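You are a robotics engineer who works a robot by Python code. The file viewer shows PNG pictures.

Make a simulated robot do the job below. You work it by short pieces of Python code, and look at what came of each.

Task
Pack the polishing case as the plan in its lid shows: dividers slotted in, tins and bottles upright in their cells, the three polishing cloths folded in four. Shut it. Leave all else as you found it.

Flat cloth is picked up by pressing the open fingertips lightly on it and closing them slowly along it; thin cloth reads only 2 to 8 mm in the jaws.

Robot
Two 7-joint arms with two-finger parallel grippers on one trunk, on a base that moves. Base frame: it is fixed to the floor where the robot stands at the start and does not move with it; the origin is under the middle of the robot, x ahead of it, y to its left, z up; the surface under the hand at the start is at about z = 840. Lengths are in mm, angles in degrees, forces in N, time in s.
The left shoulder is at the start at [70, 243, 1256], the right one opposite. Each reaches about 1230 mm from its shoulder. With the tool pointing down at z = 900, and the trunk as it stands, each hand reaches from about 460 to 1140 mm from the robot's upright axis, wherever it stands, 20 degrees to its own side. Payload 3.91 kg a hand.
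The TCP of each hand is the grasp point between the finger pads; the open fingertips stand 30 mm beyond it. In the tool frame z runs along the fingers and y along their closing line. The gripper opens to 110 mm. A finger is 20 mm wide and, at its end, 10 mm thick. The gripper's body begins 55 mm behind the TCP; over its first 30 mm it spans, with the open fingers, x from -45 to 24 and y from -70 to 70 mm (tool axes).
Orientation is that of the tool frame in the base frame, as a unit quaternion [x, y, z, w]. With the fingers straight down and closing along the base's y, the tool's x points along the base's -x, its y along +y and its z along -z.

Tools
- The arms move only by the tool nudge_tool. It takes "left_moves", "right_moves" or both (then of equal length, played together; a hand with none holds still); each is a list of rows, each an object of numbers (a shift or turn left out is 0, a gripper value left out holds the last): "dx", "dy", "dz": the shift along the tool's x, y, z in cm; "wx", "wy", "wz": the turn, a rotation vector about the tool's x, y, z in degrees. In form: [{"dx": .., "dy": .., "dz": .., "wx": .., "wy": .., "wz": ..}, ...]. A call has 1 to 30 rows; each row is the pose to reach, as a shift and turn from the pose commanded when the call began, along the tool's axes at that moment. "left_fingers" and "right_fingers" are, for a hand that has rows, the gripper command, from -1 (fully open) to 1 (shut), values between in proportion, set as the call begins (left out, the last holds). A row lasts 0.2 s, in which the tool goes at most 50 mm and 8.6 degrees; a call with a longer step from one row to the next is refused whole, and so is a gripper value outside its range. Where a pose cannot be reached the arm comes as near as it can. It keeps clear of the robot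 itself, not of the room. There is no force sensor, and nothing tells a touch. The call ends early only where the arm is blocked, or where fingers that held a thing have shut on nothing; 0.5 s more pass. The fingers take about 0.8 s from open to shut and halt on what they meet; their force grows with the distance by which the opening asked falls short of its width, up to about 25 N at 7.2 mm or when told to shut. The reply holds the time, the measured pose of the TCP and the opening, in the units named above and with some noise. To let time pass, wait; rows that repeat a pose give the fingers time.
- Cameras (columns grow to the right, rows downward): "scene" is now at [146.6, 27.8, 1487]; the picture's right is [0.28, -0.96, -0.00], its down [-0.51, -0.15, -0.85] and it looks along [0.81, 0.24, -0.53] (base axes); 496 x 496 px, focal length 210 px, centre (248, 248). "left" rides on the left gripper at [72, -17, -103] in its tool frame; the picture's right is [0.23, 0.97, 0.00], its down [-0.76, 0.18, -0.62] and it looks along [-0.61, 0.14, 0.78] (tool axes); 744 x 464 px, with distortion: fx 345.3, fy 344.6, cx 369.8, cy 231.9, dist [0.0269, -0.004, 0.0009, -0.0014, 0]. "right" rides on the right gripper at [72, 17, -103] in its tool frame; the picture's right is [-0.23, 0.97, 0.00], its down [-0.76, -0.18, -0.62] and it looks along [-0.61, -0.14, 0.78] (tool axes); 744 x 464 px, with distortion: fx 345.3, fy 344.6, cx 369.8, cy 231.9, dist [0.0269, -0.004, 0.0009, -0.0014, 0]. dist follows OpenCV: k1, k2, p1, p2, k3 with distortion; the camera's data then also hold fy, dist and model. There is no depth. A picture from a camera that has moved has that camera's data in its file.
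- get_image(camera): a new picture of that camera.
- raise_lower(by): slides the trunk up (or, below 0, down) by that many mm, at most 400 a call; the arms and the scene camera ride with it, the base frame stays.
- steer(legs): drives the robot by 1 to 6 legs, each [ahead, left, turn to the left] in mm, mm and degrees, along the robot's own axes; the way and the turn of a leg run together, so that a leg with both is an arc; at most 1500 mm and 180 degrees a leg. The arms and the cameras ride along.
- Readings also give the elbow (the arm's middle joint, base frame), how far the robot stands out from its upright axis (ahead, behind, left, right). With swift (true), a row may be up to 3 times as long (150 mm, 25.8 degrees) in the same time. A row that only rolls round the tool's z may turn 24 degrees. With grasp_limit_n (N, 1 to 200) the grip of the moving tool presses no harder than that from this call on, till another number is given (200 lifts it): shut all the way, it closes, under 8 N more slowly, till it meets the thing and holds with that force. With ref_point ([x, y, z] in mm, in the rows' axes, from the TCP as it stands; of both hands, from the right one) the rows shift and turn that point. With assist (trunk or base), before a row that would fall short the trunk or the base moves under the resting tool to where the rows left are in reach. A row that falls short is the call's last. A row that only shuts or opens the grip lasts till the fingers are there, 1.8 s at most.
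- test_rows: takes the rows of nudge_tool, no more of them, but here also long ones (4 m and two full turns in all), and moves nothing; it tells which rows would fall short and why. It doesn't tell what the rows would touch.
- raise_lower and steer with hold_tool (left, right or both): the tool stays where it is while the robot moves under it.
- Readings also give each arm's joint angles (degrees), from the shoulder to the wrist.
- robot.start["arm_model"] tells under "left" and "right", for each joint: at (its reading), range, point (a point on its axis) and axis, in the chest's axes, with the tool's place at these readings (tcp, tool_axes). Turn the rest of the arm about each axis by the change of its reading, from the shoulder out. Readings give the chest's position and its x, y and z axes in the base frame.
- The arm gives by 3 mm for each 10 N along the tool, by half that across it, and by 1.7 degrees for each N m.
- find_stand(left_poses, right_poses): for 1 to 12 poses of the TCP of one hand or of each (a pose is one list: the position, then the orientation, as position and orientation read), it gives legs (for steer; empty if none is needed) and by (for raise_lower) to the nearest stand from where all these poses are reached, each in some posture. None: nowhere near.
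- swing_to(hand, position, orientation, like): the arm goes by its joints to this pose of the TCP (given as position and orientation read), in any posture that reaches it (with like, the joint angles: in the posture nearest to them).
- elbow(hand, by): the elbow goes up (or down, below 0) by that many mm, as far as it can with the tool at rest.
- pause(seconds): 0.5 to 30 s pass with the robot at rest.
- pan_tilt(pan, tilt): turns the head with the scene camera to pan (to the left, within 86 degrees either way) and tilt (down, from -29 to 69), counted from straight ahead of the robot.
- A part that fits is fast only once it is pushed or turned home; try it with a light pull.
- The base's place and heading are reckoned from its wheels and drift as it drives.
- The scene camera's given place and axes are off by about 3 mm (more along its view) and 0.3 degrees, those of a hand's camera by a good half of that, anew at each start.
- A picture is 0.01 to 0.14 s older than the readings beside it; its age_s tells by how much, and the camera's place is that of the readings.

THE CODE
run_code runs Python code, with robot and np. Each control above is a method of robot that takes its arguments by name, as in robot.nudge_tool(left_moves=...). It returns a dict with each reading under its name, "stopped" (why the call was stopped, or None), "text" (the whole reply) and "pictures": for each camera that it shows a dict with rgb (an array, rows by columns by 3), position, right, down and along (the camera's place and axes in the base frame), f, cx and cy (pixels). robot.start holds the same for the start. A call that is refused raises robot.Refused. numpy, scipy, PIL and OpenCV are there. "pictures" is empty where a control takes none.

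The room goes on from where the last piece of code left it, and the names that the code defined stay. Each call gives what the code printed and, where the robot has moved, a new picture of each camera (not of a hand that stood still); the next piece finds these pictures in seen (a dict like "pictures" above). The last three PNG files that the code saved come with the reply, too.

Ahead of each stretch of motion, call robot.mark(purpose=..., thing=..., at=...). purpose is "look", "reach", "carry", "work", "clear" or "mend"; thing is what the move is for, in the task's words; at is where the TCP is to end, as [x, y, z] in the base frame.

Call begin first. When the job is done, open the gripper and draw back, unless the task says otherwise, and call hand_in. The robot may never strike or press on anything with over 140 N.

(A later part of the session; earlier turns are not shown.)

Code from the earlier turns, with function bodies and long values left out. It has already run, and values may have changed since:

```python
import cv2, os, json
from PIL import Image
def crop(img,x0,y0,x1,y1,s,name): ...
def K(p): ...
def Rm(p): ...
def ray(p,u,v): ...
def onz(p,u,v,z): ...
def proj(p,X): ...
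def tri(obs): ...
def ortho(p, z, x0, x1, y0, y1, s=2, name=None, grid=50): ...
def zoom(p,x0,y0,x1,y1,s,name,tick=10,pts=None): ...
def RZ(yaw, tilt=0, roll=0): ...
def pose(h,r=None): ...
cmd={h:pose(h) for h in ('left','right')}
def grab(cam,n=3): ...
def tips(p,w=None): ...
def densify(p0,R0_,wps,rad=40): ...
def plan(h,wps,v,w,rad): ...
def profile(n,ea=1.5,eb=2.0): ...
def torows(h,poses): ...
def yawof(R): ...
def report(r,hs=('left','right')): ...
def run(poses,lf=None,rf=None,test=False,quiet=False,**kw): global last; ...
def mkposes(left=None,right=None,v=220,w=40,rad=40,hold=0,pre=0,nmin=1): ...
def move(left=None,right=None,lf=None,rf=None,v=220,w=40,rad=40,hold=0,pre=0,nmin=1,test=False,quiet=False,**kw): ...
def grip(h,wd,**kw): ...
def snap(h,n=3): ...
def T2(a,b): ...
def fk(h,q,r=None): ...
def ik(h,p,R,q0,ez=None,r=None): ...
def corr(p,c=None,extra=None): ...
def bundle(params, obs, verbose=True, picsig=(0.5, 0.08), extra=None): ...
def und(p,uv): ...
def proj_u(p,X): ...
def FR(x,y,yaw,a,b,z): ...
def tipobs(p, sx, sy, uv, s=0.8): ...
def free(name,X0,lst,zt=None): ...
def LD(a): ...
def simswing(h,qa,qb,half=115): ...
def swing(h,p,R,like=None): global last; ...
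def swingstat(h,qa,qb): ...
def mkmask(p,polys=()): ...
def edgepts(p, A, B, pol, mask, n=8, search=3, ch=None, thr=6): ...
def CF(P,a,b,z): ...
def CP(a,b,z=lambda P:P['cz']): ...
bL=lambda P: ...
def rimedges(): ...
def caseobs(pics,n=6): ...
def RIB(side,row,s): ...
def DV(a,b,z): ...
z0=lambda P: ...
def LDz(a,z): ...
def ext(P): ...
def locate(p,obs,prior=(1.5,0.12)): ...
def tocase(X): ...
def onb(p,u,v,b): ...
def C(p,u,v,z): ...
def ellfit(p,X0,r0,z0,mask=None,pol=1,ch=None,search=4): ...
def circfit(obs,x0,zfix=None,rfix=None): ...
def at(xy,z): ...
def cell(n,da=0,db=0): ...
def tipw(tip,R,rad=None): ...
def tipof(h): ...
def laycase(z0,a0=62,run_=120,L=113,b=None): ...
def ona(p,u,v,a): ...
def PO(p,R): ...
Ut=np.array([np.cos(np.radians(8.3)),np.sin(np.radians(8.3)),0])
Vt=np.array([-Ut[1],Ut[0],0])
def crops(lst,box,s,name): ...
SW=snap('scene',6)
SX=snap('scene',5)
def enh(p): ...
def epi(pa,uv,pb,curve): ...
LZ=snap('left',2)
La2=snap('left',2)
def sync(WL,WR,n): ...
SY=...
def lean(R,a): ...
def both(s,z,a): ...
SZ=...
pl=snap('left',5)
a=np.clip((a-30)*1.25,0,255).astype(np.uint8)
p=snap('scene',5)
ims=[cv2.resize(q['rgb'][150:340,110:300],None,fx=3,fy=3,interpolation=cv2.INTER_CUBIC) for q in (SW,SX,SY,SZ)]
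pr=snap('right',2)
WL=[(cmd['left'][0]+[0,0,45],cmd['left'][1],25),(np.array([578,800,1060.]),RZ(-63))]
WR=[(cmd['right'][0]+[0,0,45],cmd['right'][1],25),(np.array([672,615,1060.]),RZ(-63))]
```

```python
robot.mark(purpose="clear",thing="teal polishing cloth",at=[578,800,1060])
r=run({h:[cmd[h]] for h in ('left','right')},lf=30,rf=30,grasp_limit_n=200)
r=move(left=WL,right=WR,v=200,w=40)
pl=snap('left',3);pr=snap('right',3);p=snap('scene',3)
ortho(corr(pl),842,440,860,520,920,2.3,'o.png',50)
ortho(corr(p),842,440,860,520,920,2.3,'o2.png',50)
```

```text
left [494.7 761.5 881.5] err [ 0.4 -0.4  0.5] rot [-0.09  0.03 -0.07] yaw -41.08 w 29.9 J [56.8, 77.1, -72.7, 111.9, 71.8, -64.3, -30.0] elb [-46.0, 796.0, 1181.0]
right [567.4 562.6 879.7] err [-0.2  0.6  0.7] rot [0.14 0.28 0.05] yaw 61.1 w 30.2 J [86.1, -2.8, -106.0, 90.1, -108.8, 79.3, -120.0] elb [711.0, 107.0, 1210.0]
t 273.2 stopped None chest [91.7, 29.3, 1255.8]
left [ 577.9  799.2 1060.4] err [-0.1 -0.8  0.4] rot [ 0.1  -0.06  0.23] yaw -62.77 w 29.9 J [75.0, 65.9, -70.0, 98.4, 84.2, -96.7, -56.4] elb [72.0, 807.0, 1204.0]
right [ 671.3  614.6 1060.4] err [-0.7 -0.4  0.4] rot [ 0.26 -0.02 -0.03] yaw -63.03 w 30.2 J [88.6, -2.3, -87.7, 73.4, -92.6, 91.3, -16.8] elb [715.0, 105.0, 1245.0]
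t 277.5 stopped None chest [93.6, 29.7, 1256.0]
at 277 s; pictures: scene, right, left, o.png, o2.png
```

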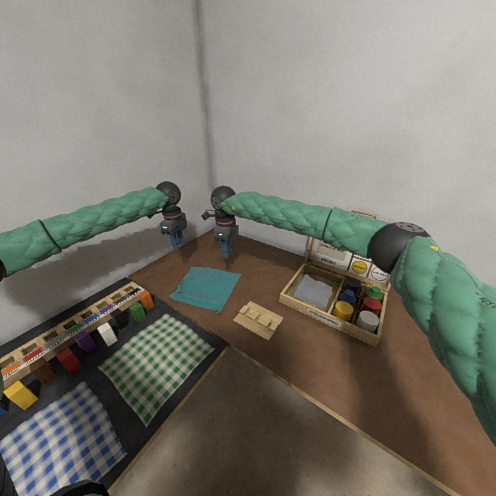

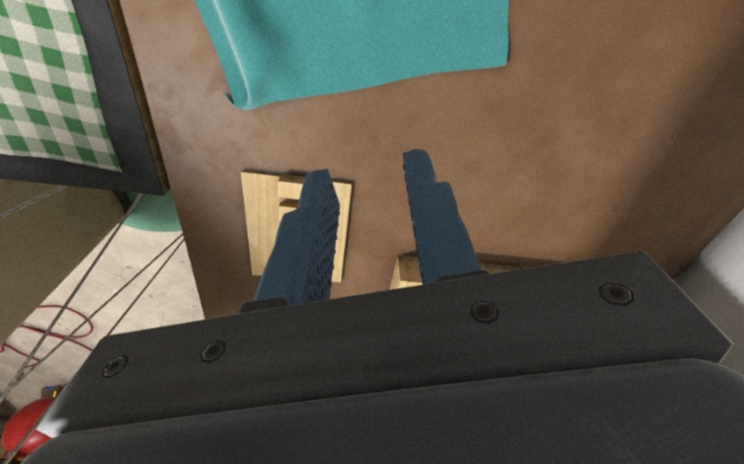

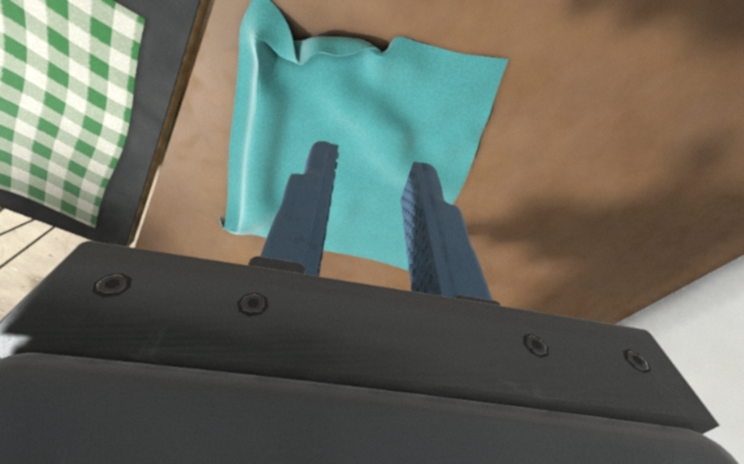

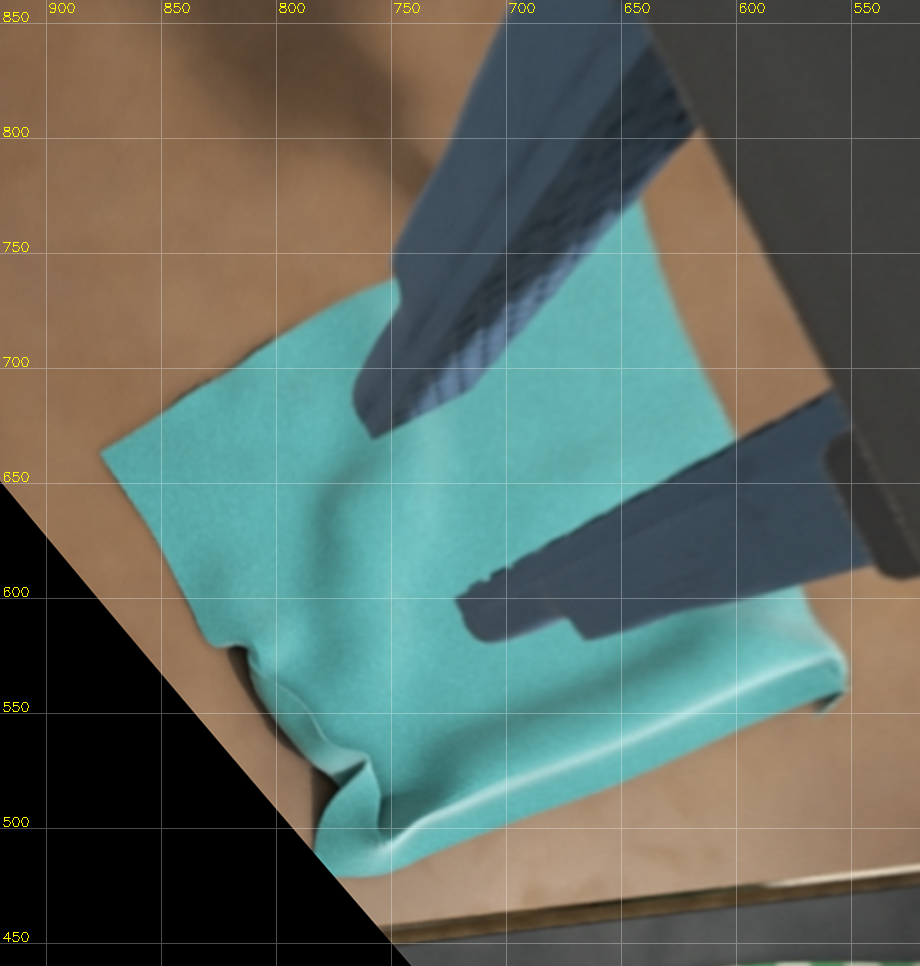

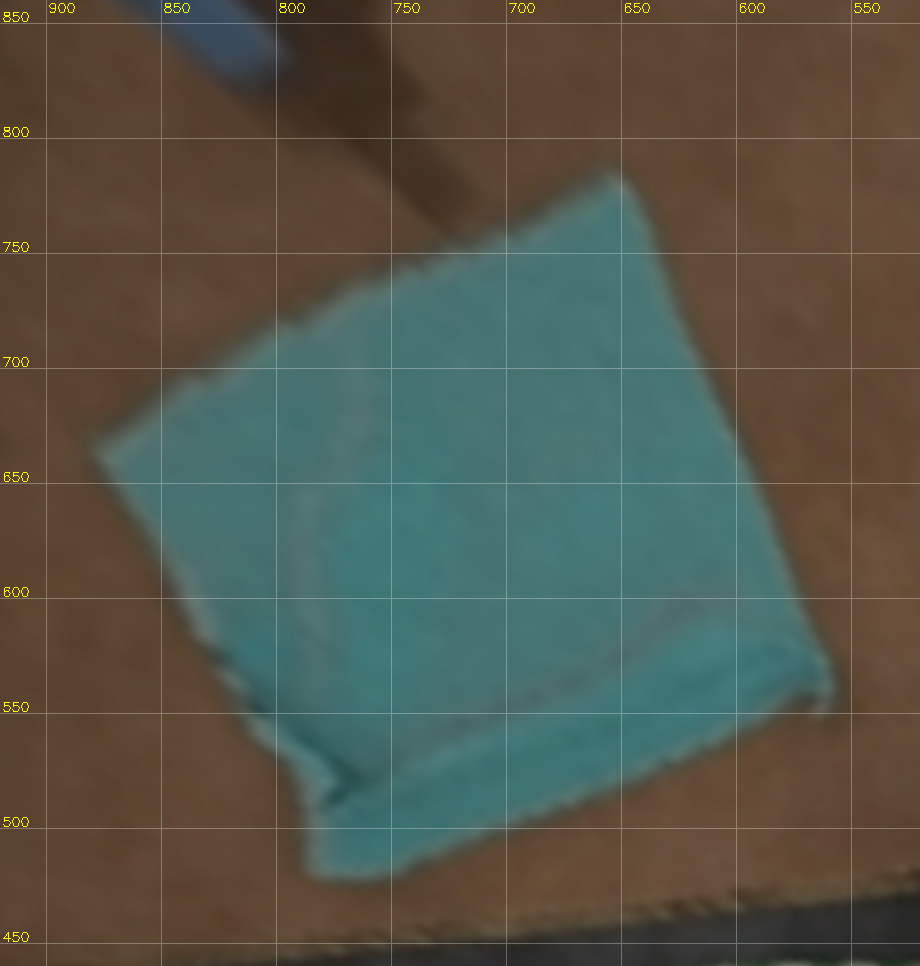

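```python
pl=snap('left',6)
a=pl['rgb'][0:130,220:440].astype(float)
a=np.clip((a-40)*1.45,0,255).astype(np.uint8)
Image.fromarray(cv2.resize(a,None,fx=5.5,fy=5.5,interpolation=cv2.INTER_CUBIC)).save('z.png')
pr=snap('right',4)
zoom(pr,180,0,340,130,6,'z2.png',10)
p=snap('scene',6)
zoom(p,160,255,250,320,12,'z3.png',10)
```

```text
at 277 s; pictures: z.png, z2.png, z3.png
```

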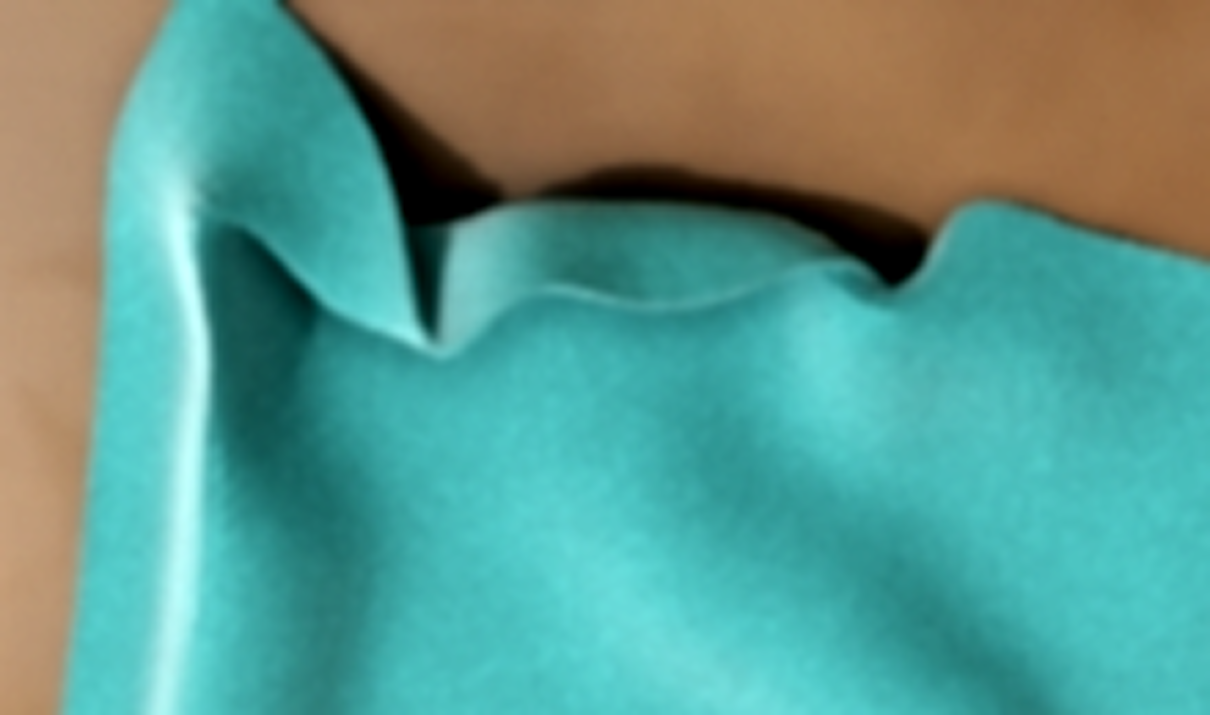

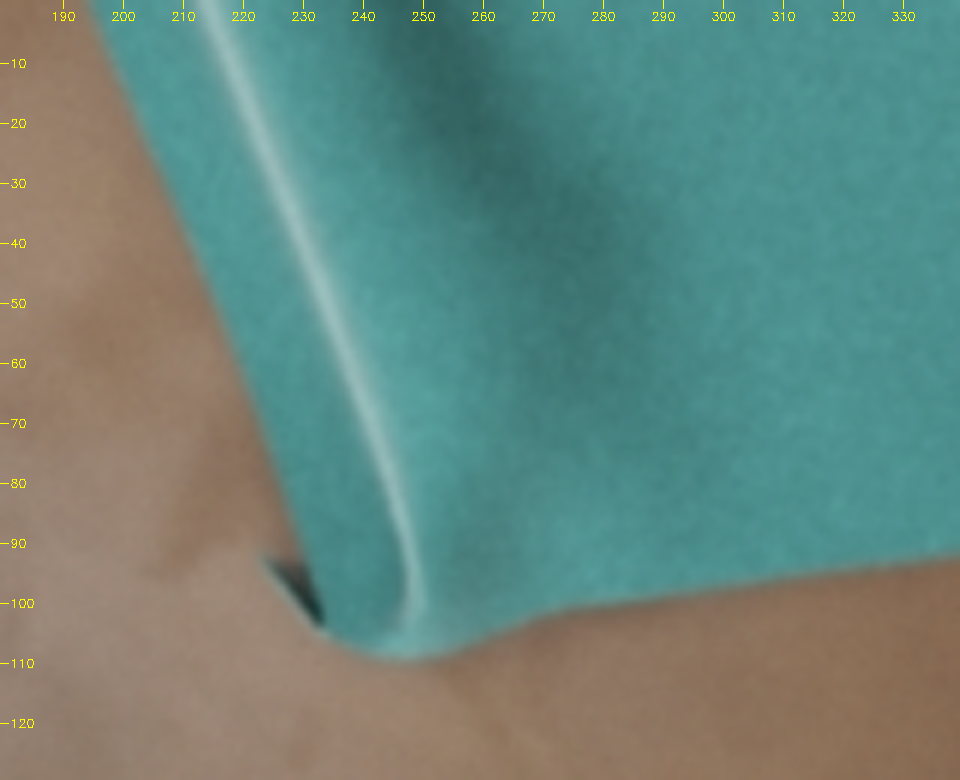

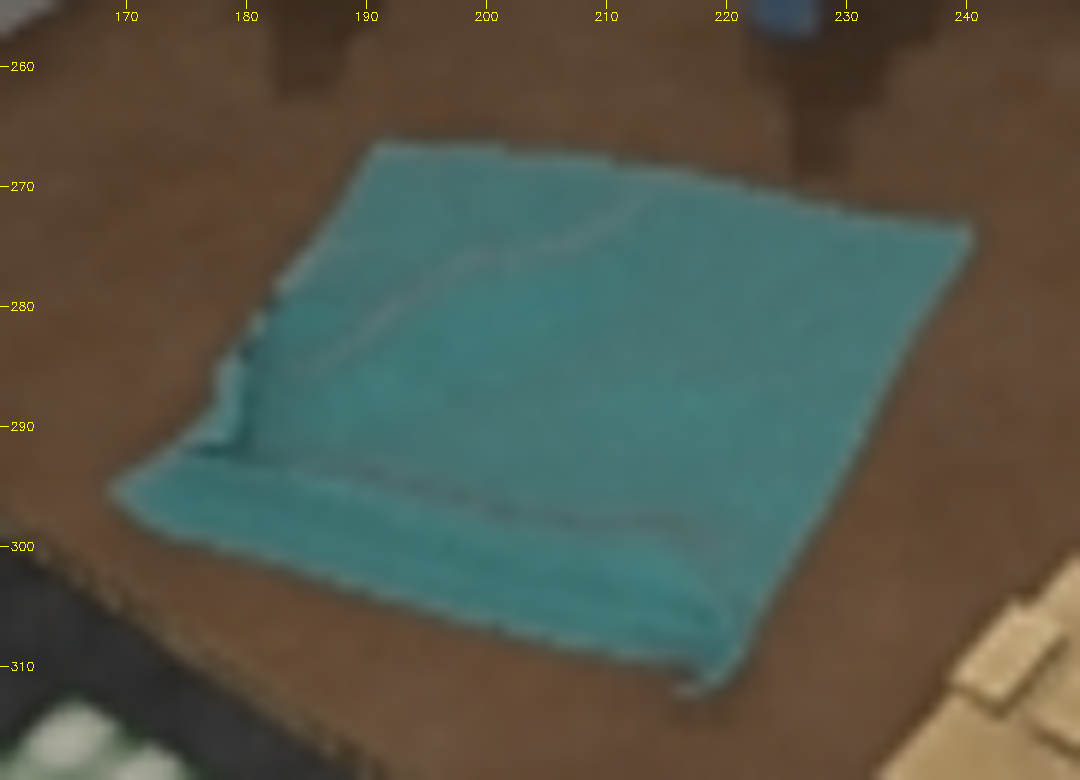

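```python
gR=np.array([646,630.])
RL_=RZ(-62,15)
print(RL_.apply([0,0,1.]))
s0=np.array([558,756.]); dd=np.array([-0.5,0.866])
WL=[tipw(at(s0,905),RL_,25),tipw(at(s0,845.3),RL_)]
WR=[(at(gR,935),RZ(-65),25),(at(gR,870.3),RZ(-65))]
move(left=WL,right=WR,v=160,test=True)
pr=snap('right',3)
ortho(corr(pr),841.5,500,830,520,720,3,'o.png',50)
```

```text
[ 0.12150818 -0.22852365 -0.96592583]
8 rows: every row is in reach
at 277 s; pictures: scene, o.png
```

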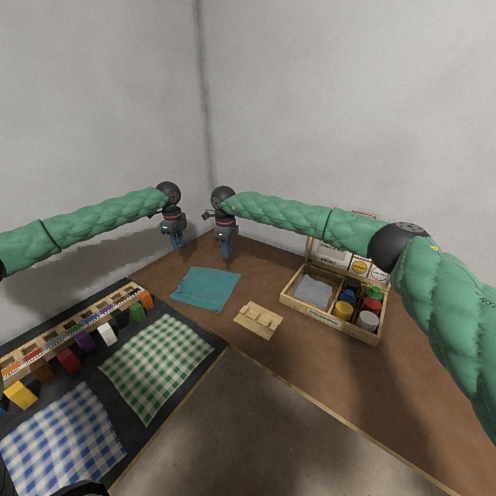

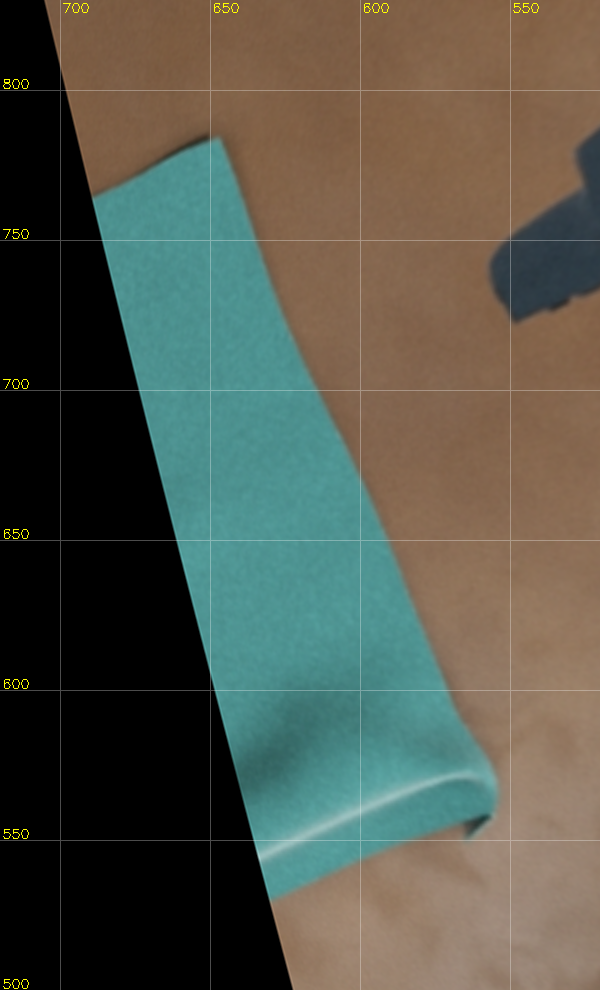

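```python
robot.mark(purpose="mend",thing="teal polishing cloth",at=[float(x) for x in WL[-1][0]])
gR=np.array([646,628.])
WR=[(at(gR,935),RZ(-65),25),(at(gR,870.3),RZ(-65))]
r=move(left=WL,right=WR,v=150,rf=56,lf=30)
pl=snap('left',3)
Image.fromarray(cv2.resize(pl['rgb'][:330],None,fx=1.6,fy=1.6,interpolation=cv2.INTER_CUBIC)).save('z.png')
```

```text
left [553.6 762.7 874.3] err [-0.8 -0.2  0. ] rot [ 0.12 -0.08 -0.01] yaw -62.01 w 29.9 J [59.5, 68.4, -71.6, 98.6, 90.1, -73.5, -60.2] elb [29.0, 799.0, 1149.0]
right [645.8 628.2 871.4] err [-0.2  0.2  1.1] rot [ 0.04 -0.16  0.32] yaw -64.68 w 56.5 J [78.0, -5.4, -94.6, 68.7, -100.6, 82.1, -15.3] elb [688.0, 125.0, 1142.0]
t 279.5 stopped None chest [92.6, 29.9, 1255.4]
at 280 s; pictures: scene, right, left, z.png
```

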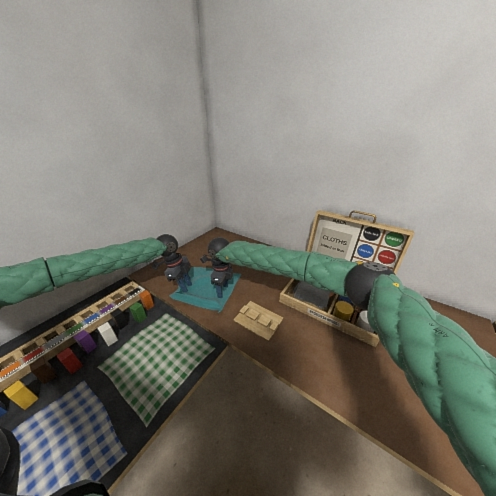

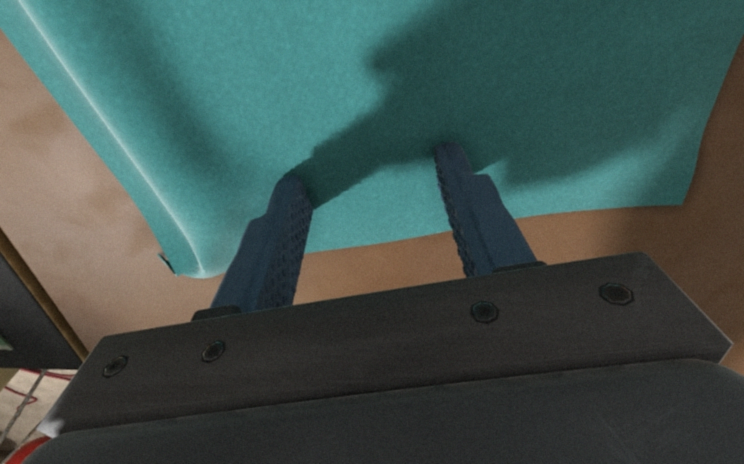

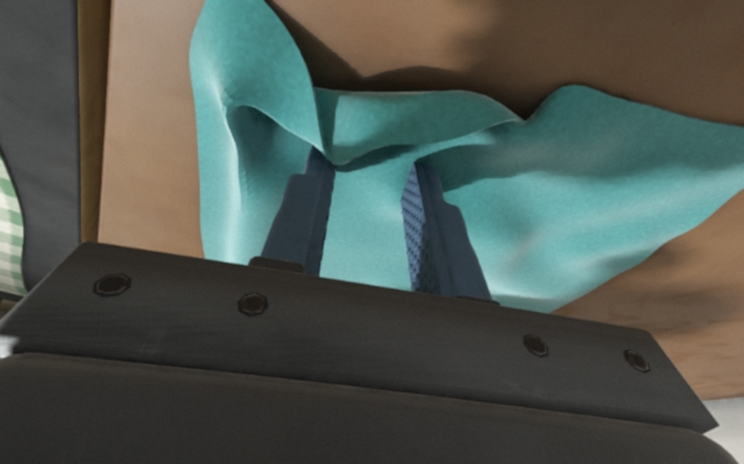

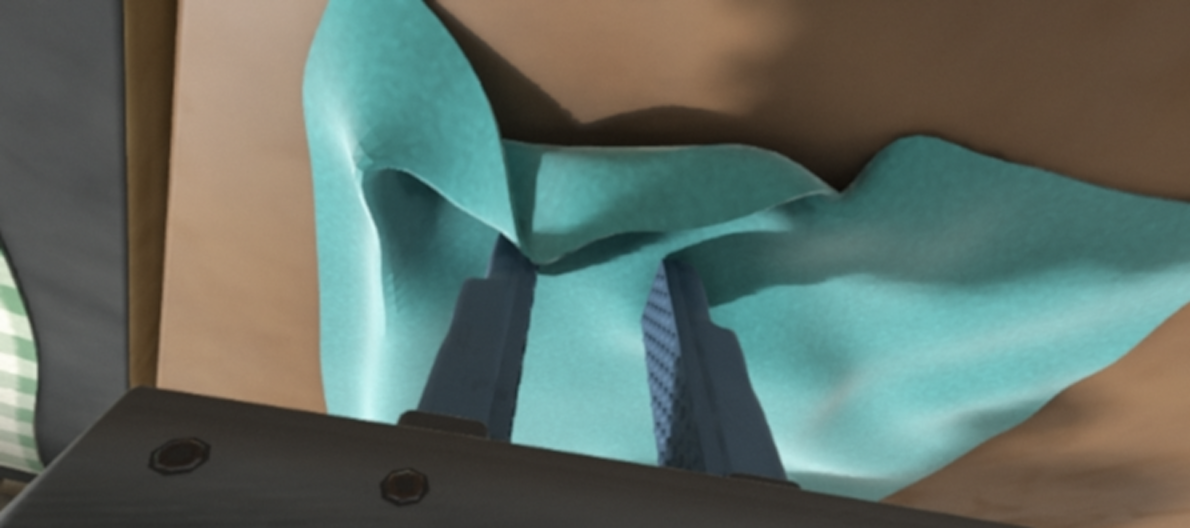

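```python
W=[tipw(at(s0+dd*70,845.3),RL_,10),tipw(at(s0+dd*88,862),RL_)]
robot.mark(purpose="mend",thing="teal polishing cloth",at=[float(x) for x in W[-1][0]])
r=move(left=W,v=60)
pl=snap('left',3);p=snap('scene',4)
ortho(corr(p),842,420,840,520,920,2.3,'o2.png',50)
```

```text
left [510.4 838.6 891.6] err [ 0.  -0.5  0.6] rot [ 0.12 -0.08 -0.01] yaw -62.01 w 29.9 J [60.3, 73.0, -71.3, 94.4, 94.4, -74.7, -69.0] elb [-8.0, 800.0, 1171.0]
t 282.0 stopped None chest [92.2, 30.2, 1254.7]
at 282 s; pictures: scene, left, o2.png
```

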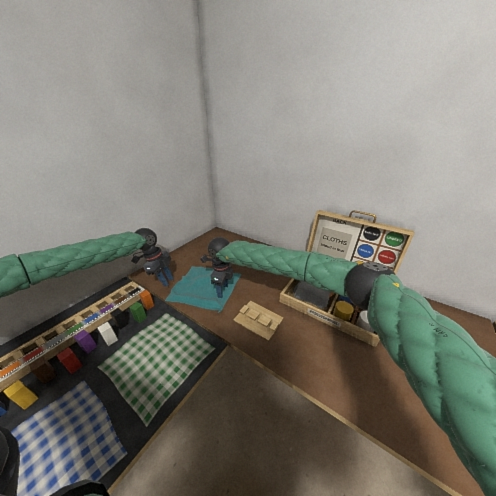

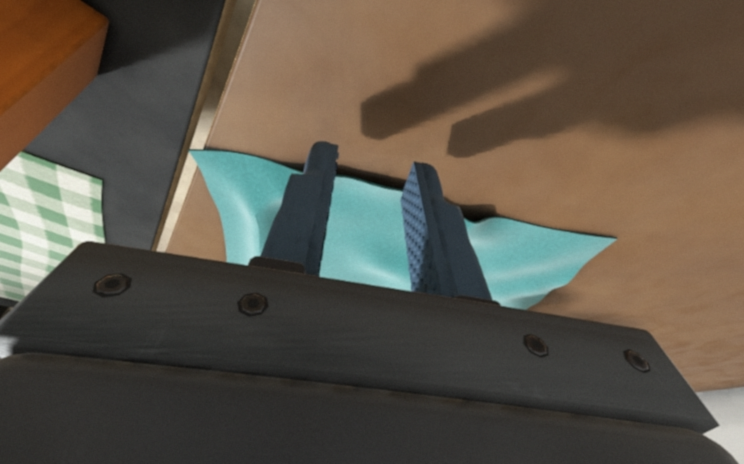

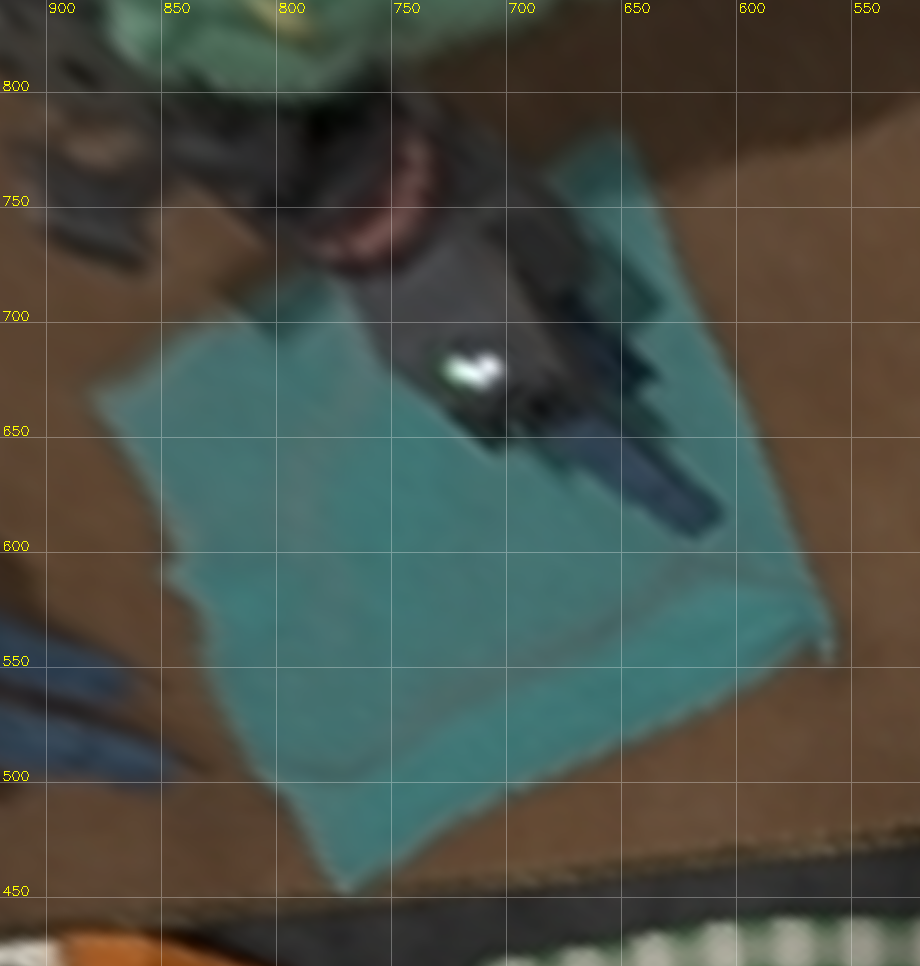

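```python
pr=snap('right',6)
a=pr['rgb'][120:300,70:300].astype(float)
a=np.clip((a-30)*1.6,0,255).astype(np.uint8)
Image.fromarray(cv2.resize(a,None,fx=5,fy=5,interpolation=cv2.INTER_CUBIC)).save('z.png')
p=snap('scene',8)
zoom(p,160,260,250,320,12,'z3.png',10)
ortho(corr(pl),842,420,760,640,920,3,'o.png',50)
```

```text
at 282 s; pictures: z.png, z3.png, o.png
```

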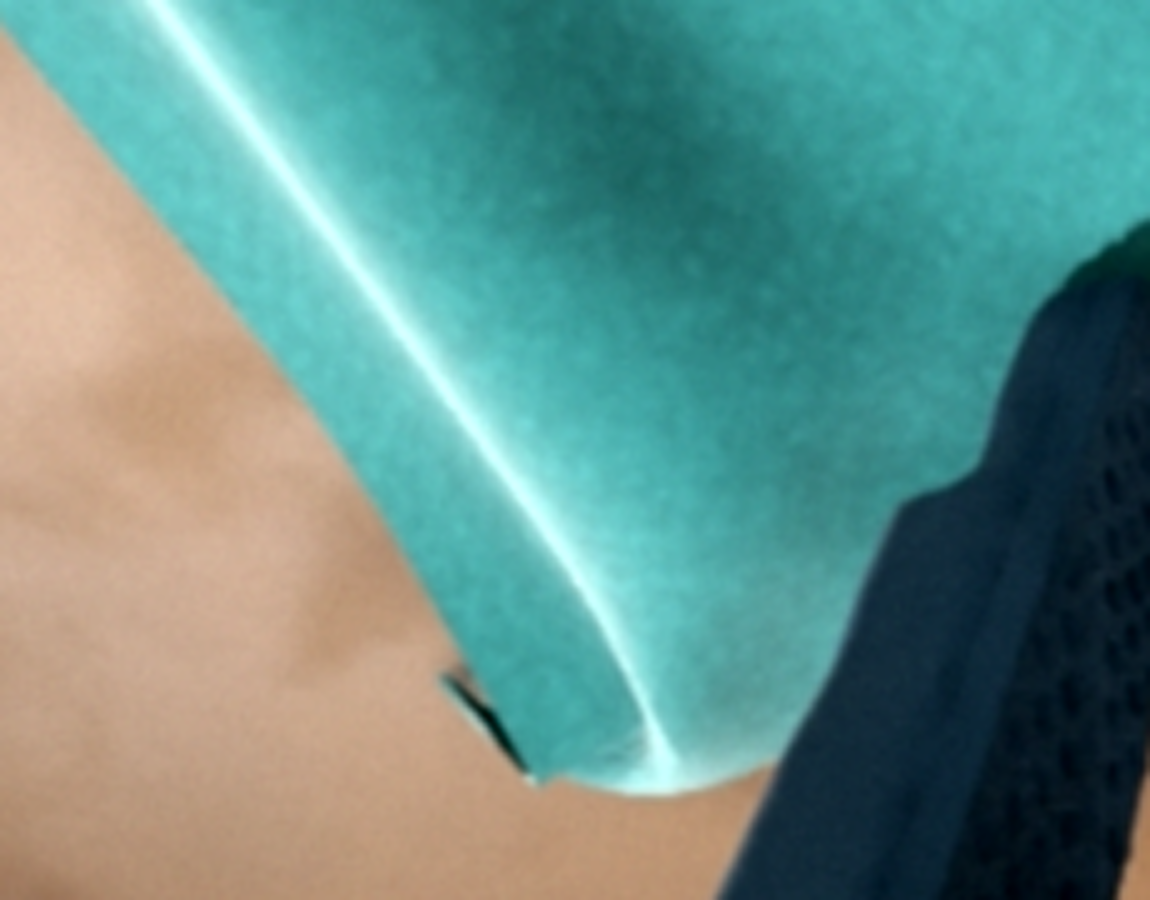

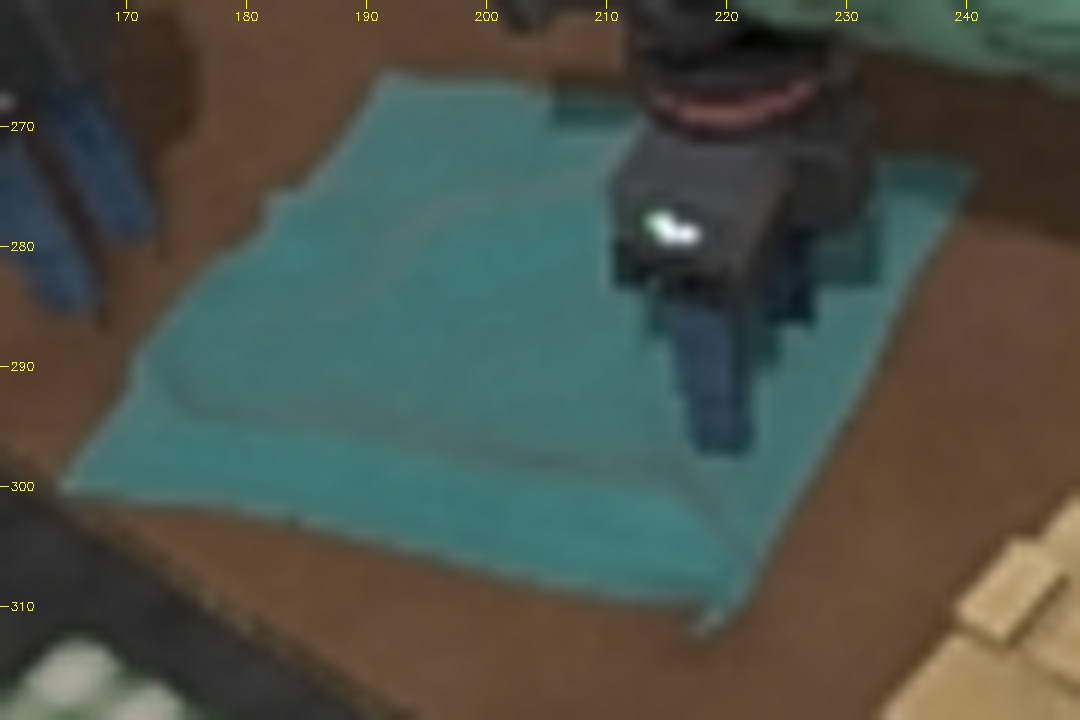

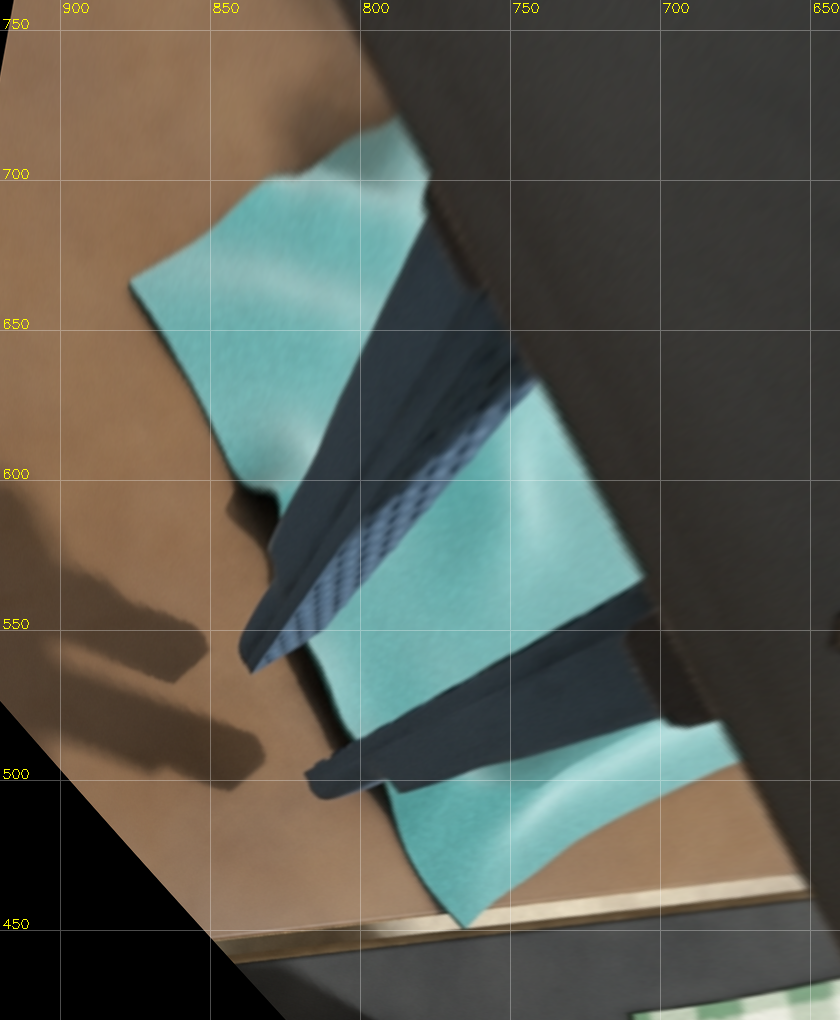

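```python
gL=np.array([574,790.])
W=[(at(gL+[-12,9],915),RZ(-64,3),18),(at(gL,895),RZ(-65),10),(at(gL,869.8),RZ(-65))]
robot.mark(purpose="reach",thing="teal polishing cloth",at=[574,790,870])
r=move(left=W,v=120,lf=56)
pl=snap('left',3)
```

```text
left [574.6 789.4 871.4] err [ 0.6 -0.6  1.6] rot [0.16 0.04 0.  ] yaw -65.0 w 55.8 J [63.3, 64.1, -74.4, 95.9, 77.0, -82.5, -58.6] elb [73.0, 798.0, 1144.0]
t 283.7 stopped None chest [92.9, 29.7, 1254.8]
at 284 s; pictures: scene, left
```

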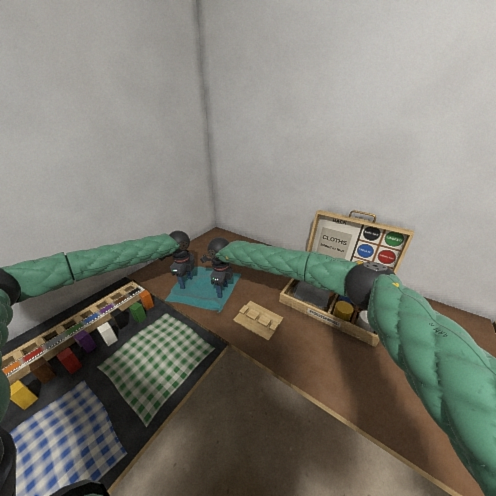

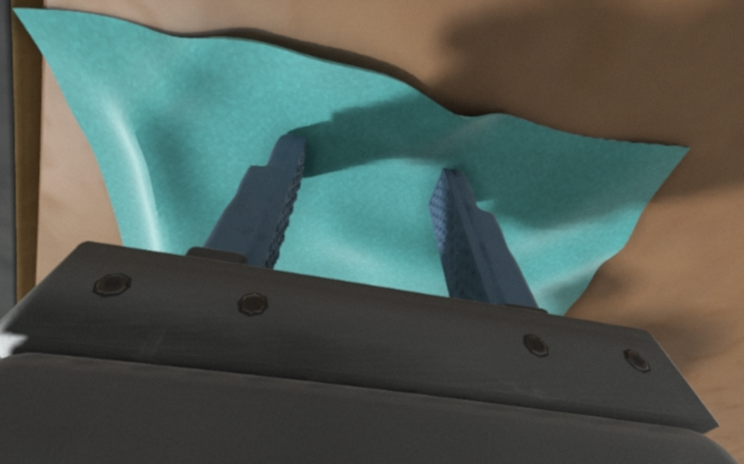

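```python
robot.mark(purpose="work",thing="teal polishing cloth",at=[574,790,870])
r=run({h:[cmd[h]] for h in ('left','right')},lf=0,rf=0,grasp_limit_n=7.5)
pl=snap('left',2);pr=snap('right',2)
```

```text
left [574.7 789.8 871.6] err [ 0.7 -0.2  1.8] rot [-0.1   0.06  0.  ] yaw -65.0 w 3.2 J [63.1, 64.1, -74.1, 95.7, 77.3, -82.5, -58.8] elb [73.0, 797.0, 1143.0]
right [645.4 628.6 871.4] err [-0.6  0.6  1.1] rot [-0.16 -0.04 -0.09] yaw -65.09 w 13.7 J [78.1, -5.6, -94.6, 68.4, -100.4, 82.3, -15.0] elb [687.0, 126.0, 1142.0]
t 287.6 stopped None chest [92.7, 29.4, 1254.7]
at 288 s; pictures: scene, right, left
```

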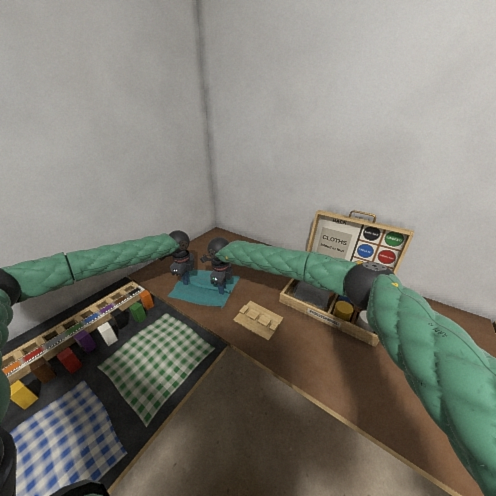

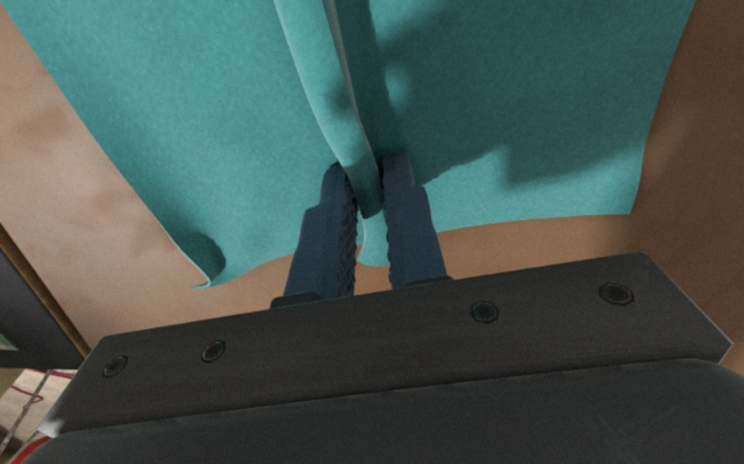

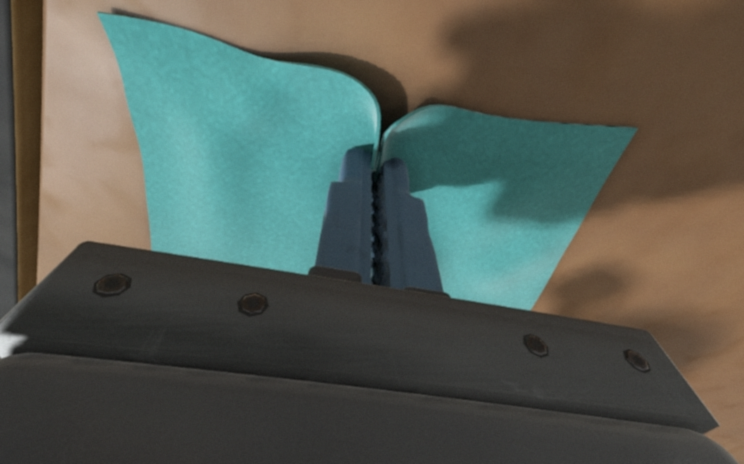

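```python
cH=np.array([602,662.,0]); sep=183
hL=cH+Vt*sep/2; hR=cH-Vt*sep/2
Rq_=RZ(-81.7)
WL=[(at(gL,975),RZ(-65),30),(at(hL,1005),Rq_)]
WR=[(at(gR,975),RZ(-65),30),(at(hR,1005),Rq_)]
def lay1(h0):
    return [tipw(at(h0+Ut*14,948),RZ(-81.7,0,-2),20),tipw(at(h0+Ut*112,866),RZ(-81.7,0,-17),15),tipw(at(h0+Ut*130,851),RZ(-81.7,0,-20))]
move(left=WL+lay1(hL),right=WR+lay1(hR),v=90,test=True)
robot.mark(purpose="work",thing="teal polishing cloth",at=[float(hL[0]),float(hL[1]),1005])
poses=sync(WL,WR,13)
r=run(poses)
p=snap('scene',6)
zoom(p,150,210,270,320,9,'z3.png',10)
```

```text
21 rows: every row is in reach
left [ 588.8  751.7 1005.5] err [ 0.  -0.8  0.5] rot [ 0.    0.   -0.02] yaw -81.72 w 3.2 J [71.7, 64.2, -71.8, 101.7, 82.1, -92.8, -70.4] elb [84.0, 804.0, 1184.0]
right [ 614.8  571.8 1005.5] err [-0.4  0.3  0.5] rot [0.   0.   0.14] yaw -81.56 w 13.7 J [84.7, 1.1, -89.4, 84.9, -95.8, 89.7, 10.0] elb [728.0, 76.0, 1207.0]
t 290.7 stopped None chest [93.6, 29.1, 1255.9]
at 292 s; pictures: scene, right, left, z3.png
```

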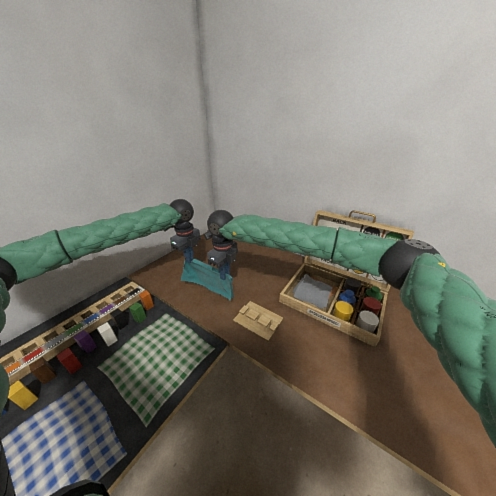

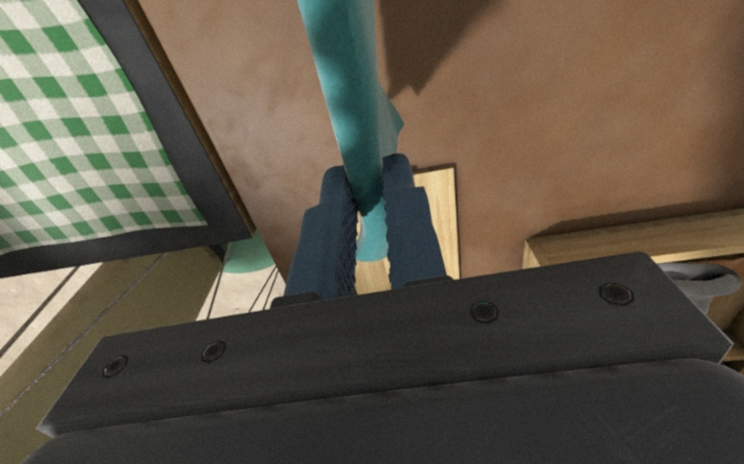

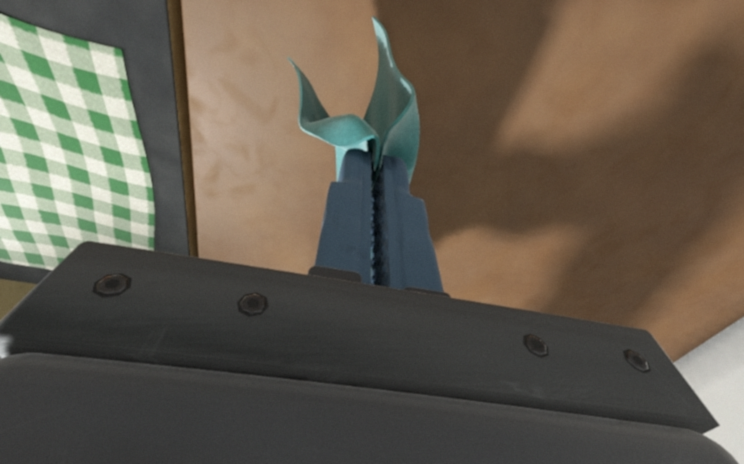

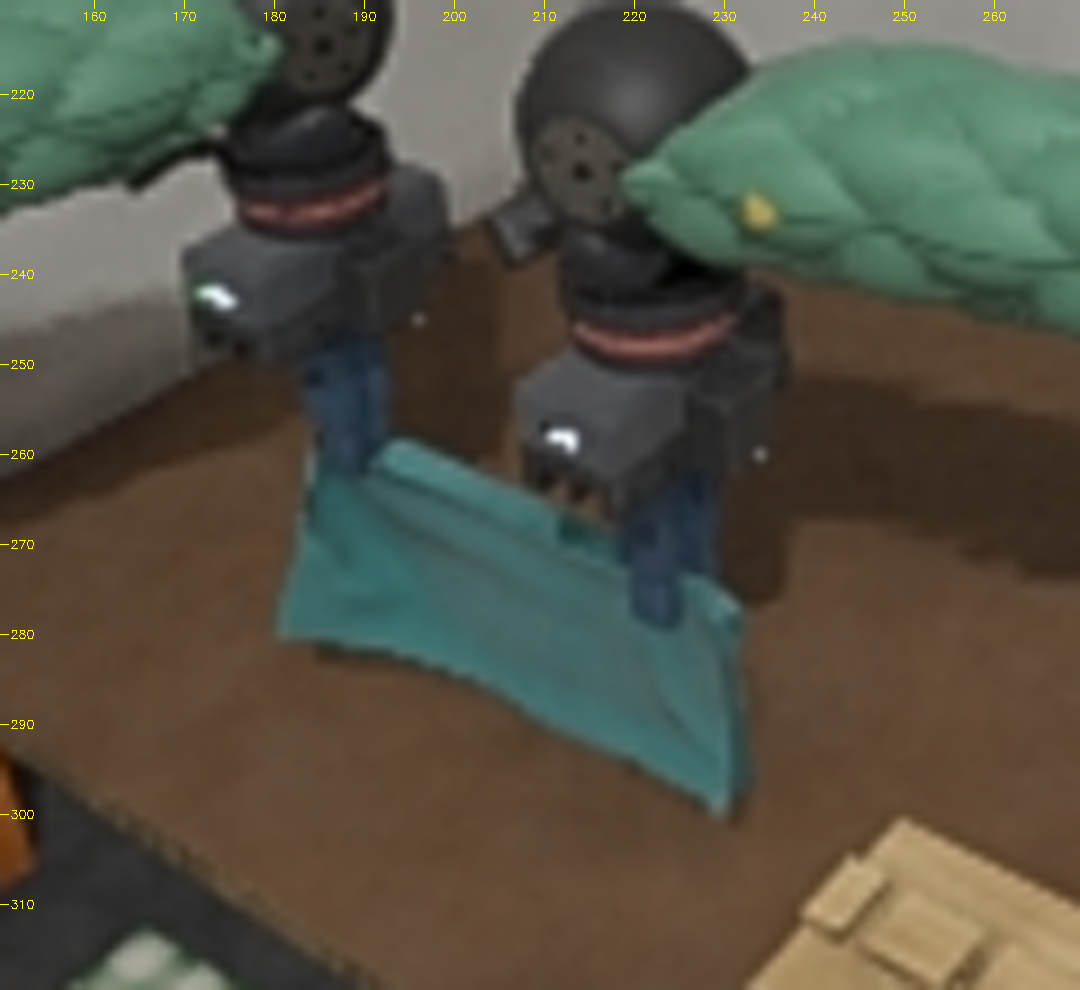

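```python
robot.mark(purpose="work",thing="teal polishing cloth",at=[float(x) for x in lay1(hL)[-1][0]])
r=move(left=lay1(hL),right=lay1(hR),v=90)
p=snap('scene',6)
zoom(p,170,220,290,320,9,'z3.png',10)
```

```text
left [727.5 772.4 879.6] err [-0.1 -0.4  0.4] rot [ 0.15 -0.24 -0.09] yaw -81.75 w 3.2 J [72.1, 41.2, -78.8, 66.9, 80.3, -103.1, -81.2] elb [285.1, 739.0, 1131.0]
right [753.6 592.4 879.6] err [-0.4  0.7  0.4] rot [0.08 0.17 0.16] yaw -81.5 w 13.7 J [75.6, -3.5, -86.5, 52.5, -85.3, 90.3, -18.6] elb [694.0, 108.0, 1126.0]
t 294.5 stopped None chest [96.4, 29.2, 1256.0]
at 295 s; pictures: scene, right, left, z3.png
```

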